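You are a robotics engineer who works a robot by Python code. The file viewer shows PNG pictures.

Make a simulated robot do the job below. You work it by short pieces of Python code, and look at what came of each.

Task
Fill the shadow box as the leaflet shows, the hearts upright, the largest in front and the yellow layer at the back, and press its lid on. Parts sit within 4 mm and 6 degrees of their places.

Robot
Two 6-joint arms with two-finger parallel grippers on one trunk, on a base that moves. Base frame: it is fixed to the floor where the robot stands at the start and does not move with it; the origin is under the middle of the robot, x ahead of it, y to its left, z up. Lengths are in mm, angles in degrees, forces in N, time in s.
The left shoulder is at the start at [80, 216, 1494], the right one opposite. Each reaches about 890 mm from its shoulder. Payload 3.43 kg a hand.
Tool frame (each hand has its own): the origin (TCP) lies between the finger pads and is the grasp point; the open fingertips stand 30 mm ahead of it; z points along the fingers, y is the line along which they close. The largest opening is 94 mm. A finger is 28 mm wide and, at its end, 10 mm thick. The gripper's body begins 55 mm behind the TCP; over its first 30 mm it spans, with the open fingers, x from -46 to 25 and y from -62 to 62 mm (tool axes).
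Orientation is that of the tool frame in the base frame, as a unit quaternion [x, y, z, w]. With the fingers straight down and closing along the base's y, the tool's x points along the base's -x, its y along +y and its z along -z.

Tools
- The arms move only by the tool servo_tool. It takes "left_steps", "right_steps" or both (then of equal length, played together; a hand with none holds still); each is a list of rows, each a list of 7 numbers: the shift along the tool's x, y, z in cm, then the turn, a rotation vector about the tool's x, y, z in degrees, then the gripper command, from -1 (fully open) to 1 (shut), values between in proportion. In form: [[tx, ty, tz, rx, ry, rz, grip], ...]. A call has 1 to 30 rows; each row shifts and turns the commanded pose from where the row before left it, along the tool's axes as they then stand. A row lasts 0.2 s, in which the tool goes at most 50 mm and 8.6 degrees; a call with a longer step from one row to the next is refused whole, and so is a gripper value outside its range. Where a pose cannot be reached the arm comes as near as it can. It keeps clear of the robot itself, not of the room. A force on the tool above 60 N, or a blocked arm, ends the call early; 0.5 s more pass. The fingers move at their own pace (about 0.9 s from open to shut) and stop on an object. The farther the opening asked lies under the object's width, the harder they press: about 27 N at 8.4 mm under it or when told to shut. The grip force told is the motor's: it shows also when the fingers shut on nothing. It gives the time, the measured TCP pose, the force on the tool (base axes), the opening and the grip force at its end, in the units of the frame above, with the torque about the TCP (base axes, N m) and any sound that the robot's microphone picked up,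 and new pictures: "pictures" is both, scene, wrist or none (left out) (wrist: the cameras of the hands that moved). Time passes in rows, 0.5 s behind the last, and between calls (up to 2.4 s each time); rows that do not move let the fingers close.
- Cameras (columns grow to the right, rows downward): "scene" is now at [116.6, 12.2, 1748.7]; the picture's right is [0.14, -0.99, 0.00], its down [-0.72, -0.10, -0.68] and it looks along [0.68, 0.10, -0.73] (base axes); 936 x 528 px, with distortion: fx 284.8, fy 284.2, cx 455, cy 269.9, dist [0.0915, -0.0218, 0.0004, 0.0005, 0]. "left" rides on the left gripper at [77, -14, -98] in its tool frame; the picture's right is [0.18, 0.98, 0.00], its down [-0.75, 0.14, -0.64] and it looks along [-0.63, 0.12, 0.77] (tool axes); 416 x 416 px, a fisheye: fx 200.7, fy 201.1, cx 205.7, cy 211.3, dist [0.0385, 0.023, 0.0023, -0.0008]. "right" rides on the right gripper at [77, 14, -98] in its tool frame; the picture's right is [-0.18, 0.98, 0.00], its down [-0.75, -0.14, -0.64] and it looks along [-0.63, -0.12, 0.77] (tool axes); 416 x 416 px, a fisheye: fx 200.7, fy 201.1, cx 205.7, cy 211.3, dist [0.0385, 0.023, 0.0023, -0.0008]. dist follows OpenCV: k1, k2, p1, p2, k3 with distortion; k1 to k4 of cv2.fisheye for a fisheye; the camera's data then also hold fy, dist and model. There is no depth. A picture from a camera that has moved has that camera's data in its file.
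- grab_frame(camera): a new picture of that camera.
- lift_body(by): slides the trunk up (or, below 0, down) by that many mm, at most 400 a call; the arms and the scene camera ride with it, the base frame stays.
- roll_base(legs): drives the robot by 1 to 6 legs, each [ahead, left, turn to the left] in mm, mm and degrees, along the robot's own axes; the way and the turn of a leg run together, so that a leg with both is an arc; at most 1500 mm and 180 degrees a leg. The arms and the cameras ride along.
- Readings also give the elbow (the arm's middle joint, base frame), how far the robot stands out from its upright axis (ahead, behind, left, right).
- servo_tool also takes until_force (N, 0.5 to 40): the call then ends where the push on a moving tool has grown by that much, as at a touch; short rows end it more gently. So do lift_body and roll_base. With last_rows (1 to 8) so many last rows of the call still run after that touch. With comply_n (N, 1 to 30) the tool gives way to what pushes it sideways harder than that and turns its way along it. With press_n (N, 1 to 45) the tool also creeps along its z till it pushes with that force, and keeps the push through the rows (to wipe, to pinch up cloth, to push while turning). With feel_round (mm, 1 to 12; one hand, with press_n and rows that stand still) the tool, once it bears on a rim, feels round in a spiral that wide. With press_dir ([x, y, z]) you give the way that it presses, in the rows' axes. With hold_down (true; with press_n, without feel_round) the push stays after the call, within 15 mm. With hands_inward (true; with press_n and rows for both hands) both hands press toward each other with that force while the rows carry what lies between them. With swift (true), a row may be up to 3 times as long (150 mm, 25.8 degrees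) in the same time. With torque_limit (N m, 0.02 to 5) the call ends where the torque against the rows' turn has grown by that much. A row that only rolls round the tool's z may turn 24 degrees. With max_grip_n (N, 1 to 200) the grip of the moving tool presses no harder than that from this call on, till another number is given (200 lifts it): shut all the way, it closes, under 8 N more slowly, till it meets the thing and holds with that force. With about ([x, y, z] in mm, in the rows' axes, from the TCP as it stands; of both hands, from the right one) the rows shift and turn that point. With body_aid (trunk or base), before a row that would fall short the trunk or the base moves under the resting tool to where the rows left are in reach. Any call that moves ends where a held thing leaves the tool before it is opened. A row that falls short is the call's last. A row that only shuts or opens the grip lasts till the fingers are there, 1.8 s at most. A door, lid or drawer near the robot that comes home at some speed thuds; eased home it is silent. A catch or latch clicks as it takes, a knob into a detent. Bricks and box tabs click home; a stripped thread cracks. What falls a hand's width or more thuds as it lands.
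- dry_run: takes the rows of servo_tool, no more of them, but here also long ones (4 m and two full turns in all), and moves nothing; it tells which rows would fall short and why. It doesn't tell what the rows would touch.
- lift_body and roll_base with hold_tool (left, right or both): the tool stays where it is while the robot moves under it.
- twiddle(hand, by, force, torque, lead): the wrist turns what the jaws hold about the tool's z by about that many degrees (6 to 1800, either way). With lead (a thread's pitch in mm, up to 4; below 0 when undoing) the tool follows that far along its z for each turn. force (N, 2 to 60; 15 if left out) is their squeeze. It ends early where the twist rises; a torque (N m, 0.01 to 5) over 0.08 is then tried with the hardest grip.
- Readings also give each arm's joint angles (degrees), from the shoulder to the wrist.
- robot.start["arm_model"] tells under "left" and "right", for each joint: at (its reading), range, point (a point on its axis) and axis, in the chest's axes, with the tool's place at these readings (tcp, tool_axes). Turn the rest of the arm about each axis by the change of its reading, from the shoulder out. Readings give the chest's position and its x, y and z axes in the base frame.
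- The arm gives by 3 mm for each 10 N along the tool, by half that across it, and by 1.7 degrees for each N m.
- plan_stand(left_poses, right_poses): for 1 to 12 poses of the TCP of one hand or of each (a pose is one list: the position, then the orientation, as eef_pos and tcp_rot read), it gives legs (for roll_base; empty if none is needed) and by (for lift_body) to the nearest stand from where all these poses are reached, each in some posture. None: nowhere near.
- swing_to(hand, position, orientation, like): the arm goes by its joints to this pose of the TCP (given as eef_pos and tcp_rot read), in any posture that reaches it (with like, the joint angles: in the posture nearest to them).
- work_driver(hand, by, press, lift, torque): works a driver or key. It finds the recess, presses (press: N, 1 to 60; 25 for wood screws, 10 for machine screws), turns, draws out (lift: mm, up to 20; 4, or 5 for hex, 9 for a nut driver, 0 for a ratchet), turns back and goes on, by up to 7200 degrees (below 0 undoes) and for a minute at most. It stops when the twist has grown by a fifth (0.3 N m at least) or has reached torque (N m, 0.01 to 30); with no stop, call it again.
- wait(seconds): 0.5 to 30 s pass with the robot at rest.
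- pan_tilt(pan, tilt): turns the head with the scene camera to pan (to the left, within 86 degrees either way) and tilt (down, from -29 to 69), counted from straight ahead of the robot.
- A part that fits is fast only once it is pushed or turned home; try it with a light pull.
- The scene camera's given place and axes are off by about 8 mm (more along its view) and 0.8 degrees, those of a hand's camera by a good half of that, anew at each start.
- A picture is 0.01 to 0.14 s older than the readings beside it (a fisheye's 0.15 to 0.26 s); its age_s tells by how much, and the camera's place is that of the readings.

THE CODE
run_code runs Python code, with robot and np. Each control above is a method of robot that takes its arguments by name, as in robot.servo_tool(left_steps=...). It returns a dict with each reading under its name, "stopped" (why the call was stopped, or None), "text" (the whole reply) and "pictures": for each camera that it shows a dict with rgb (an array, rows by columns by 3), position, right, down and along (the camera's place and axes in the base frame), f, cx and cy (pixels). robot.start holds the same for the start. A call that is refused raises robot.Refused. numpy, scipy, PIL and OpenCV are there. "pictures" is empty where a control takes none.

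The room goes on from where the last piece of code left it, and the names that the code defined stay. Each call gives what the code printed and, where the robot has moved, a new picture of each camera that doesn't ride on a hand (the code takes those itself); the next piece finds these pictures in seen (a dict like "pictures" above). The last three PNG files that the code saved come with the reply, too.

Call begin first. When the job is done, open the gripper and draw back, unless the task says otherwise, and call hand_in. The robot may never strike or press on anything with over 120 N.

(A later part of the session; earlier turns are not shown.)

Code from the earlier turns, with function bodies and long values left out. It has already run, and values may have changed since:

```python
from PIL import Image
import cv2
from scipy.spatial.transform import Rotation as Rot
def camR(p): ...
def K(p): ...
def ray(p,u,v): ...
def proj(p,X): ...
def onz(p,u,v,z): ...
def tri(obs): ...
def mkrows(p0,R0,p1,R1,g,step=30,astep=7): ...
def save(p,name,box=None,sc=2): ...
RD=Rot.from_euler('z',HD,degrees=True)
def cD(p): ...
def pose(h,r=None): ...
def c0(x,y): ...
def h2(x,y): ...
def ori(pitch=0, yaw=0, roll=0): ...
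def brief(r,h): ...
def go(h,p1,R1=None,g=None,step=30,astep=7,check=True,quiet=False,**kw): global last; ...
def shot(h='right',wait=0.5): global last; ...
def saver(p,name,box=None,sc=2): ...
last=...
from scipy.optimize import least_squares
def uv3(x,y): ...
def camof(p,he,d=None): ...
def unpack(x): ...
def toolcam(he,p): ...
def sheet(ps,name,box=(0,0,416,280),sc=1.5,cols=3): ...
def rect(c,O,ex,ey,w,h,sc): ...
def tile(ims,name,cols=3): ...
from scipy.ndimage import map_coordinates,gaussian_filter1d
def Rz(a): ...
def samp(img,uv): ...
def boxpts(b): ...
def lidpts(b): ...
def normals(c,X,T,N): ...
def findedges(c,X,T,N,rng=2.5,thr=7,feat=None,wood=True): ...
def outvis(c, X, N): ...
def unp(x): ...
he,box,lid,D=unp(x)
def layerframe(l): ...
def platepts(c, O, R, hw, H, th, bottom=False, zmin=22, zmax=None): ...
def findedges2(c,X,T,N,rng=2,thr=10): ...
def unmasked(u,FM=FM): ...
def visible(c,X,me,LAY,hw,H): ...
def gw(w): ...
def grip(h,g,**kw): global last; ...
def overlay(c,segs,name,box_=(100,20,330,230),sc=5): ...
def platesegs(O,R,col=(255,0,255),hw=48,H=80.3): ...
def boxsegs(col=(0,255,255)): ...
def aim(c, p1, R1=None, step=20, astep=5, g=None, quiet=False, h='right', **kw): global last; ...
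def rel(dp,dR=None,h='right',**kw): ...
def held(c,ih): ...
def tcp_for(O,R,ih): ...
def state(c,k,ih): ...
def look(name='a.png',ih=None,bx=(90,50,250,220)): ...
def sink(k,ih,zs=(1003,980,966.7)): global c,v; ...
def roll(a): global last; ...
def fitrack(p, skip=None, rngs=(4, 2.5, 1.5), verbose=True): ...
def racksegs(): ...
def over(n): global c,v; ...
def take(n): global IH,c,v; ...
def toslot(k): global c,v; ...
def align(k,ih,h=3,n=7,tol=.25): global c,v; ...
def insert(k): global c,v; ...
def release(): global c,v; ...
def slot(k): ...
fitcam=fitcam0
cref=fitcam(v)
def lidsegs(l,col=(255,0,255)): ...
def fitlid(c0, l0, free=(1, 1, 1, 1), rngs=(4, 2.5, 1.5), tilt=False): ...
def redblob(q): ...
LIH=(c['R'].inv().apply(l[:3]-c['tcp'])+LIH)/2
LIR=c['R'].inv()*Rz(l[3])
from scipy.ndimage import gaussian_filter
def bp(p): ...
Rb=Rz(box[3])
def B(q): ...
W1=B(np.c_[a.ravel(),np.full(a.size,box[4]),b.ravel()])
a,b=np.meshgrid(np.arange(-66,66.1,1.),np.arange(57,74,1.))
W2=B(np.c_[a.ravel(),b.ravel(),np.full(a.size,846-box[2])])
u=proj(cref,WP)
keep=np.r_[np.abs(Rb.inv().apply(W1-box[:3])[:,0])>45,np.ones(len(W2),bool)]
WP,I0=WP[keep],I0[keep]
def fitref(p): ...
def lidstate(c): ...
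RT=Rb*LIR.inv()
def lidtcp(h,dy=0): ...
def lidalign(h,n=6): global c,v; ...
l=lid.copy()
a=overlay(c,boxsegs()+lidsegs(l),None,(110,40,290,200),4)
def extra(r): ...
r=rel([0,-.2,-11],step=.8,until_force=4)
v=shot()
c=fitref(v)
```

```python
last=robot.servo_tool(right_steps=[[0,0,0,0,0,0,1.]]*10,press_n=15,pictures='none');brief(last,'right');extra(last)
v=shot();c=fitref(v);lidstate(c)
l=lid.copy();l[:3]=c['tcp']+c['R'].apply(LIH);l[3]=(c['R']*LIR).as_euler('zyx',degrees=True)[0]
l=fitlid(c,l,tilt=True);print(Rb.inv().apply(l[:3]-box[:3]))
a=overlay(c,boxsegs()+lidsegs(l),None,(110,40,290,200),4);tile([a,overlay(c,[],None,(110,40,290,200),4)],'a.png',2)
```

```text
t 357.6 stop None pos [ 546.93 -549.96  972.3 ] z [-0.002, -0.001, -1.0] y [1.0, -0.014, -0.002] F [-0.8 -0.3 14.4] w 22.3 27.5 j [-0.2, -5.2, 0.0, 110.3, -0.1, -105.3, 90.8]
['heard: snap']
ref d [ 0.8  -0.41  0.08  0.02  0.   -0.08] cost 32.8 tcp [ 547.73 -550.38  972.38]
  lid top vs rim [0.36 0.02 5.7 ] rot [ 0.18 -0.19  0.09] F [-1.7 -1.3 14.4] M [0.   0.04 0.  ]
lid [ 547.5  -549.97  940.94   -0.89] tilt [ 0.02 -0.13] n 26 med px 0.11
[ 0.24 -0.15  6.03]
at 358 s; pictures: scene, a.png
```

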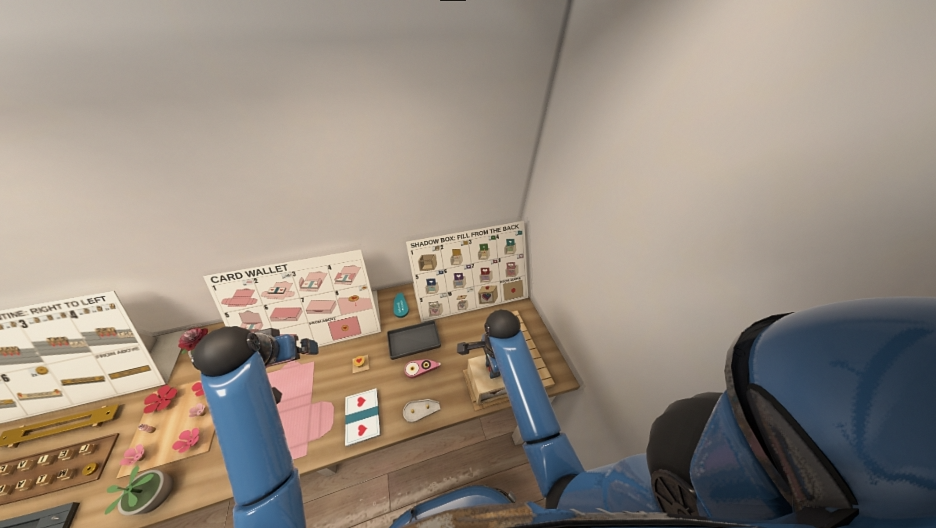

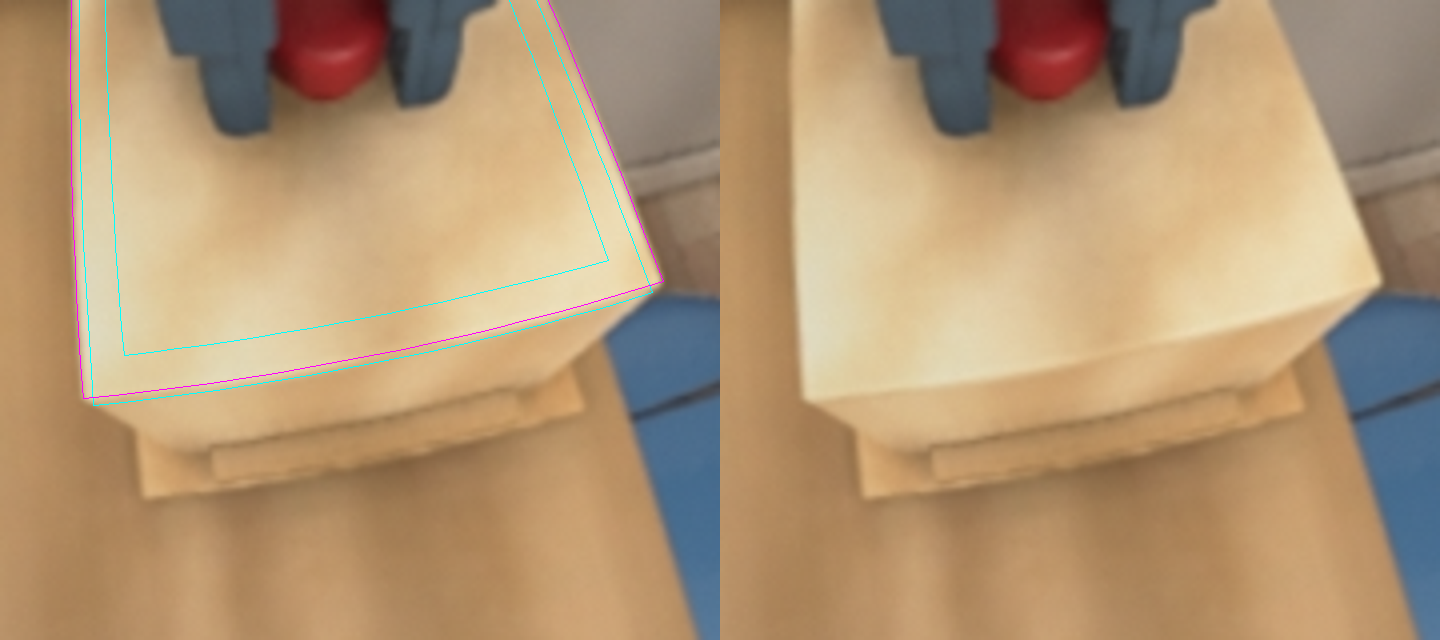

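```python
rel([0,0,4],step=1.5,quiet=True);brief(last,'right')
grip('right',gw(45));extra(last)
rel([0,0,30],step=10)
go('right',[560,-550,1020],ori(0,-45),g=-1.,quiet=True)
roll(-250)
p,R=pose('right');print(p)
go('right',[420,-550,1040],ori(30,0))
go('right',[440,-555,1000],ori(75,0))
v=shot();cs=camof(v,he);print(cs['position'])
overlay(cs,[],'a.png',(90,0,330,240),5);
```

```text
t 358.7 stop None pos [ 546.77 -550.24  972.4 ] z [-0.004, -0.001, -1.0] y [1.0, -0.014, -0.004] F [-0.4 -0.1  4. ] w 22.3 27.0 j [-0.2, -5.2, 0.0, 110.5, -0.1, -105.4, 90.8]
[]
t 361.4 stop None pos [ 546.78 -548.75 1000.9 ] z [-0.006, -0.0, -1.0] y [1.0, -0.016, -0.006] F [0.5 0.2 0.3] w 45.4 0.1 j [-0.2, -4.5, 0.0, 115.0, 0.0, -110.7, 90.8]
roll None [-100.5  -334.96    0.  ] 47.7
[ 311.15 -549.37 1018.8 ]
t 368.5 stop None pos [ 420.5  -549.07 1040.2 ] z [0.502, -0.003, -0.865] y [-0.002, 1.0, -0.005] F [-0.3 -0.3 -0.1] w 94.2 0.2 j [0.0, -0.9, 0.0, 113.4, 0.0, -82.4, -0.4]
t 370.3 stop None pos [ 439.79 -557.69  999.6 ] z [0.966, -0.003, -0.258] y [0.004, 1.0, 0.003] F [-0.6  0.  -0.7] w 94.2 0.1 j [1.6, -13.4, 0.0, 95.6, 12.6, -7.3, -12.7]
[ 319.46 -542.62  946.44]
at 371 s; pictures: scene, a.png
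```

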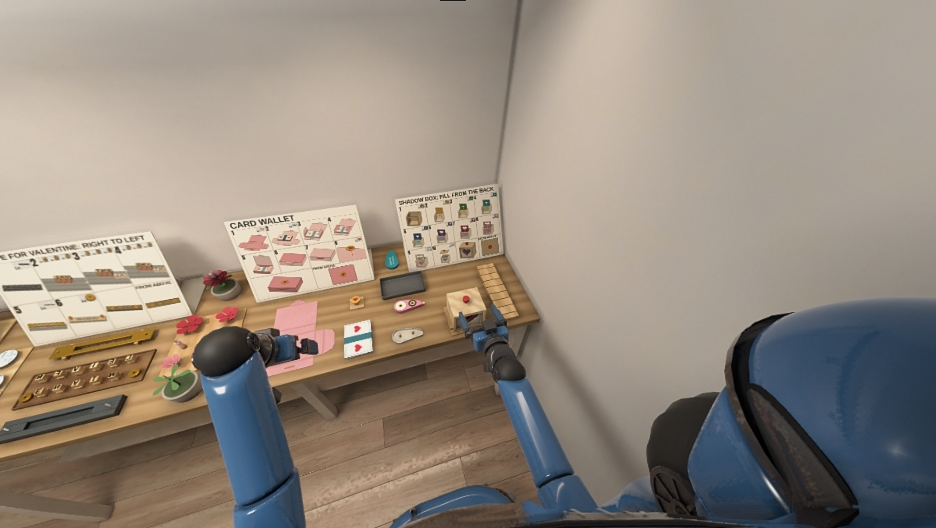

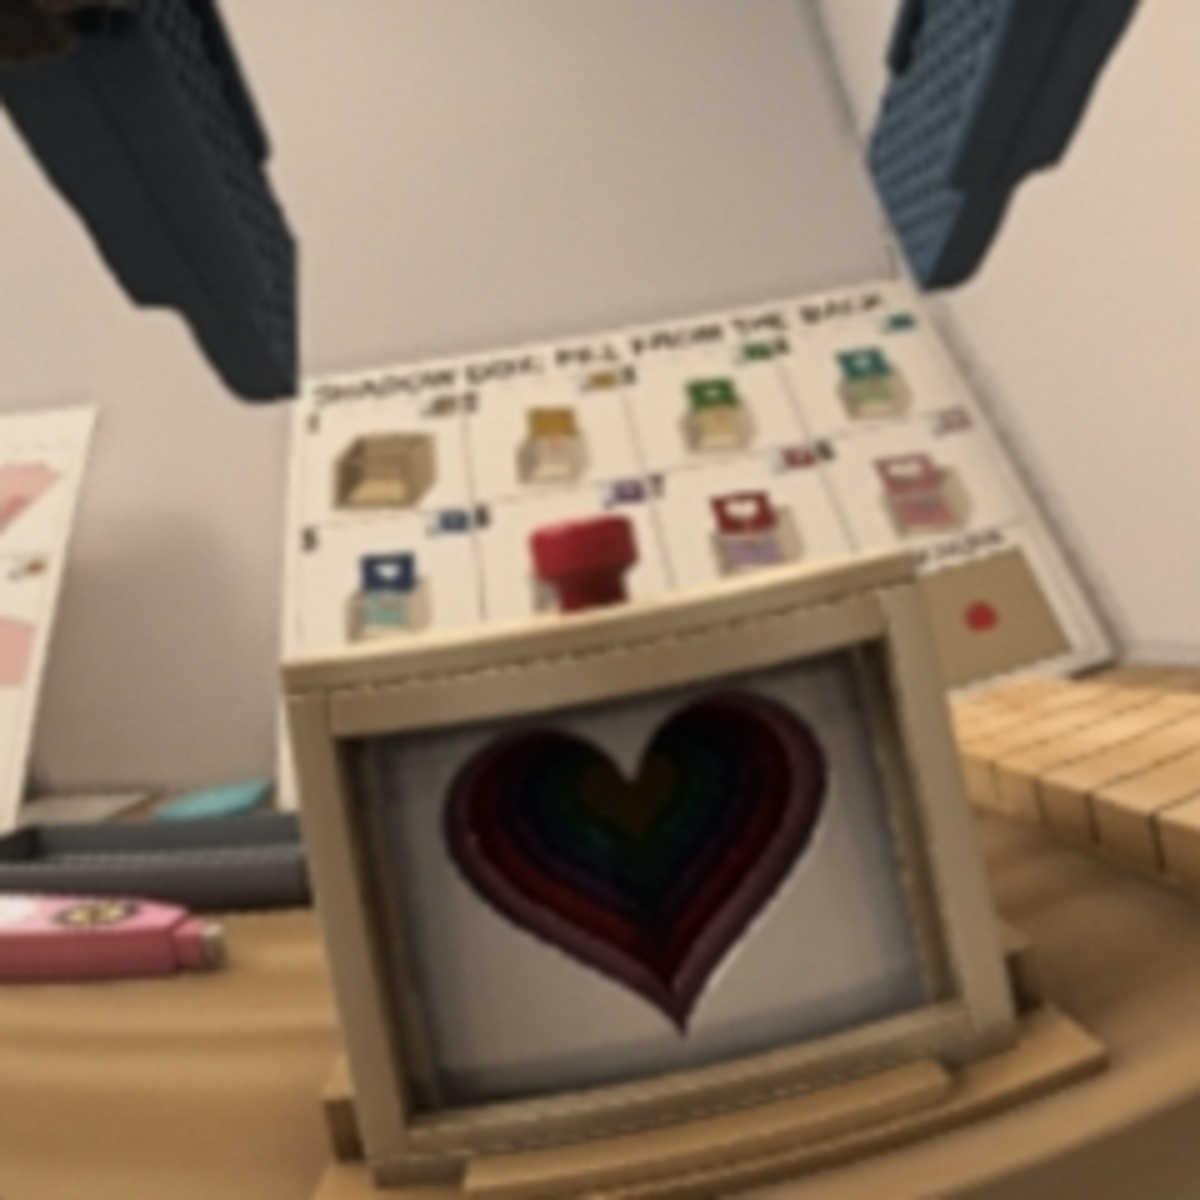

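```python
a=rect(cs,B([-box[5],0,-38]),Rb.apply([0,-1,0]),[0,0,-1],140,125,7)
a=(255*(a/255.)**.7).astype(np.uint8)
for z in (0,6): 
    yy=int((62.5-38-z)*7);cv2.line(a,(0,yy),(70,yy),(0,255,255),1);cv2.line(a,(910,yy),(980,yy),(0,255,255),1)
Image.fromarray(a).save('a.png')
go('right',[420,-550,1050],ori(40,0),quiet=True)
go('right',[540,-555,1060],ori(15,0),quiet=True)
v=shot();c=camof(v,he);l=lid.copy();l[:3]=B([0,0,5.7]);l[3]=box[3];l=fitlid(c,l,tilt=True);print(Rb.inv().apply(l[:3]-box[:3]),l[3]-box[3])
saver(v,'b.png',(0,0,416,280),3)
go('right',[400,-480,1110],ori(30,0))
r=robot.pan_tilt(pan=-15,tilt=48)
```

```text
lid [ 548.92 -547.8   940.8    -0.89] tilt [0.02 0.94] n 40 med px 0.11
[1.63 2.04 5.89] 0.03897085285746604
t 376.3 stop None pos [ 398.51 -480.39 1108.4 ] z [0.501, 0.0, -0.865] y [0.001, 1.0, 0.001] F [ 1.3  0.9 -0.3] w 94.2 0.0 j [-12.3, 0.8, 0.0, 124.7, -5.9, -95.9, 9.9]
at 377 s; pictures: scene, a.png, b.png
```

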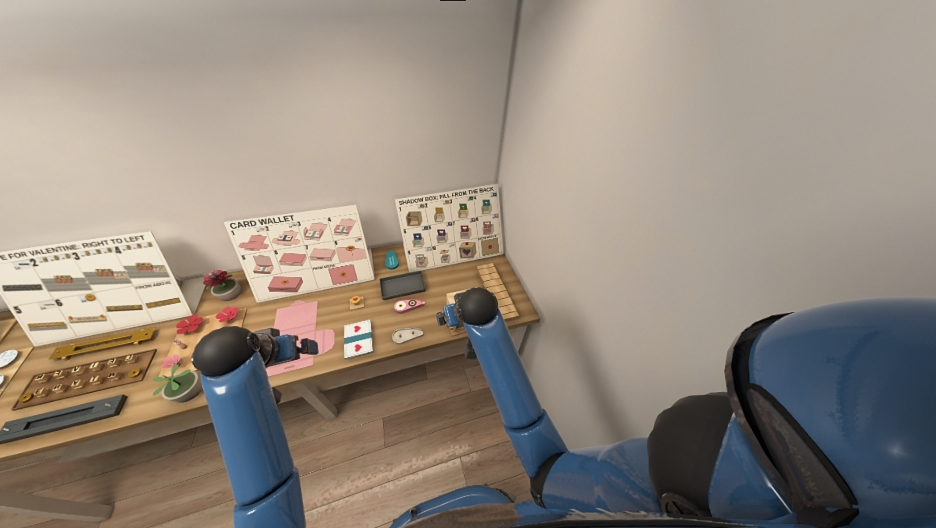

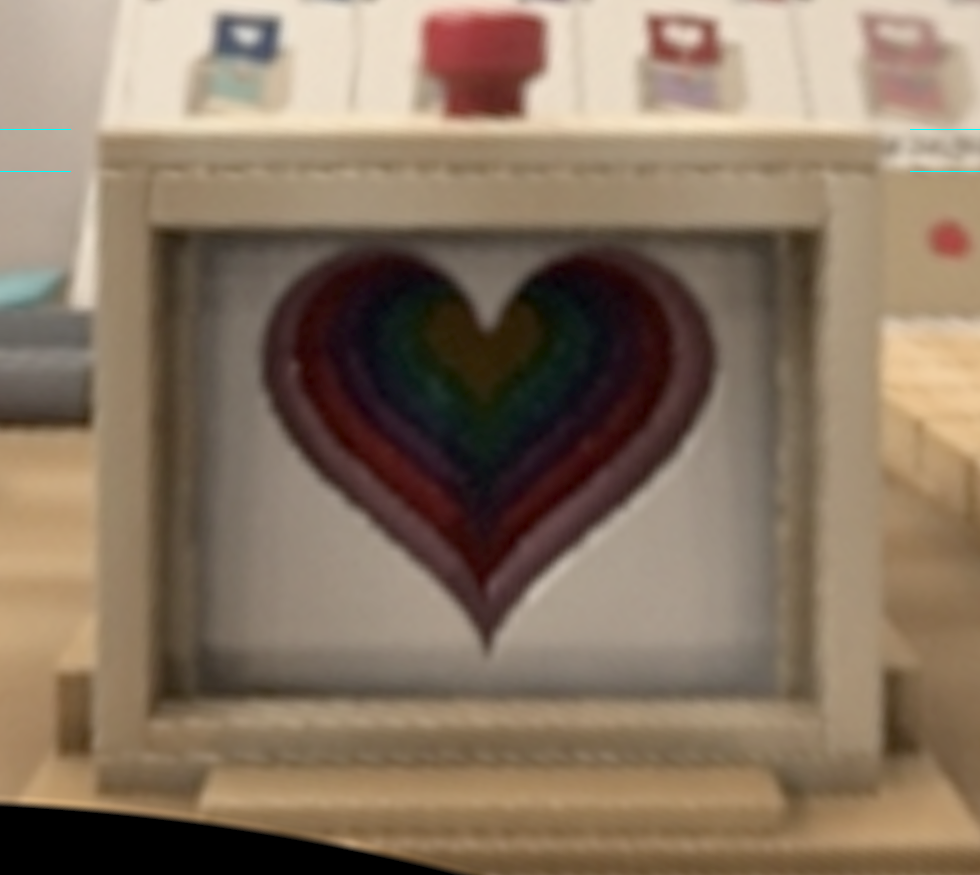

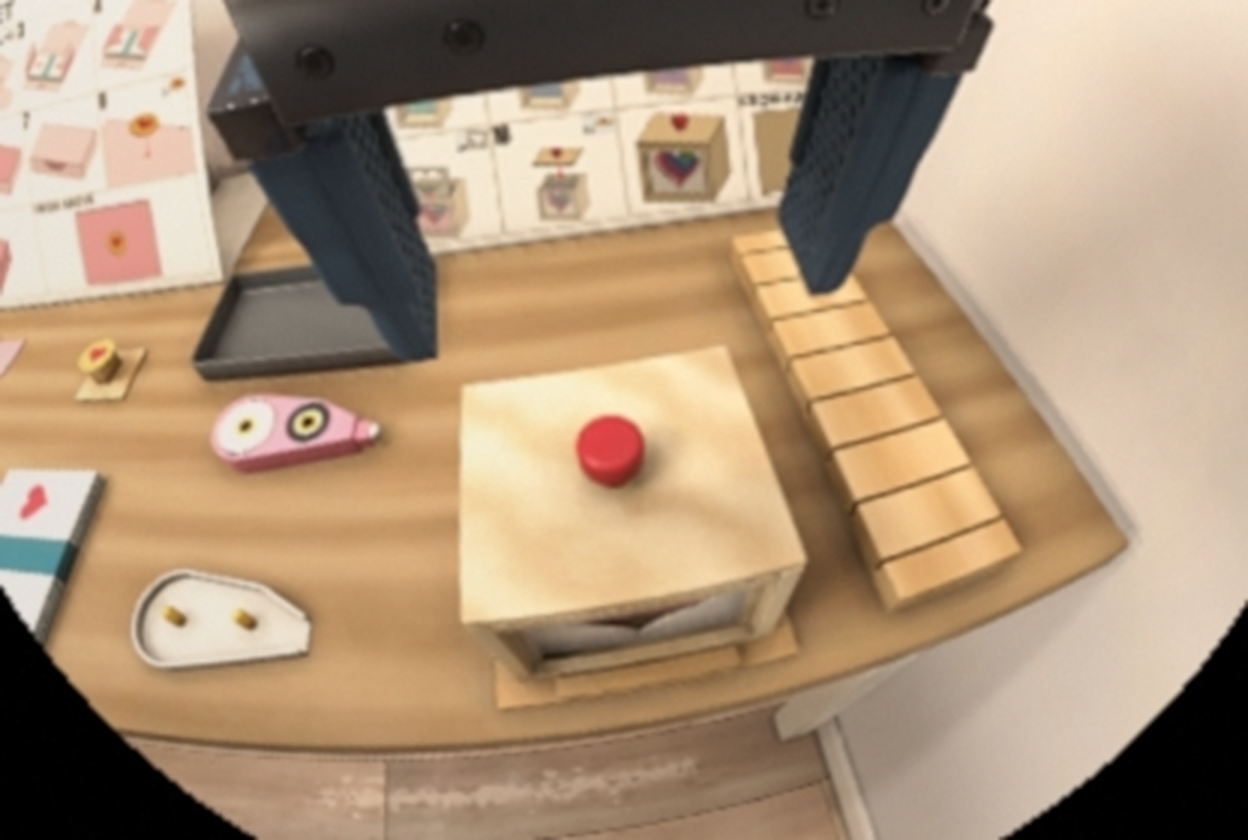

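Request:
hand_in()

```text
Handed in.
```

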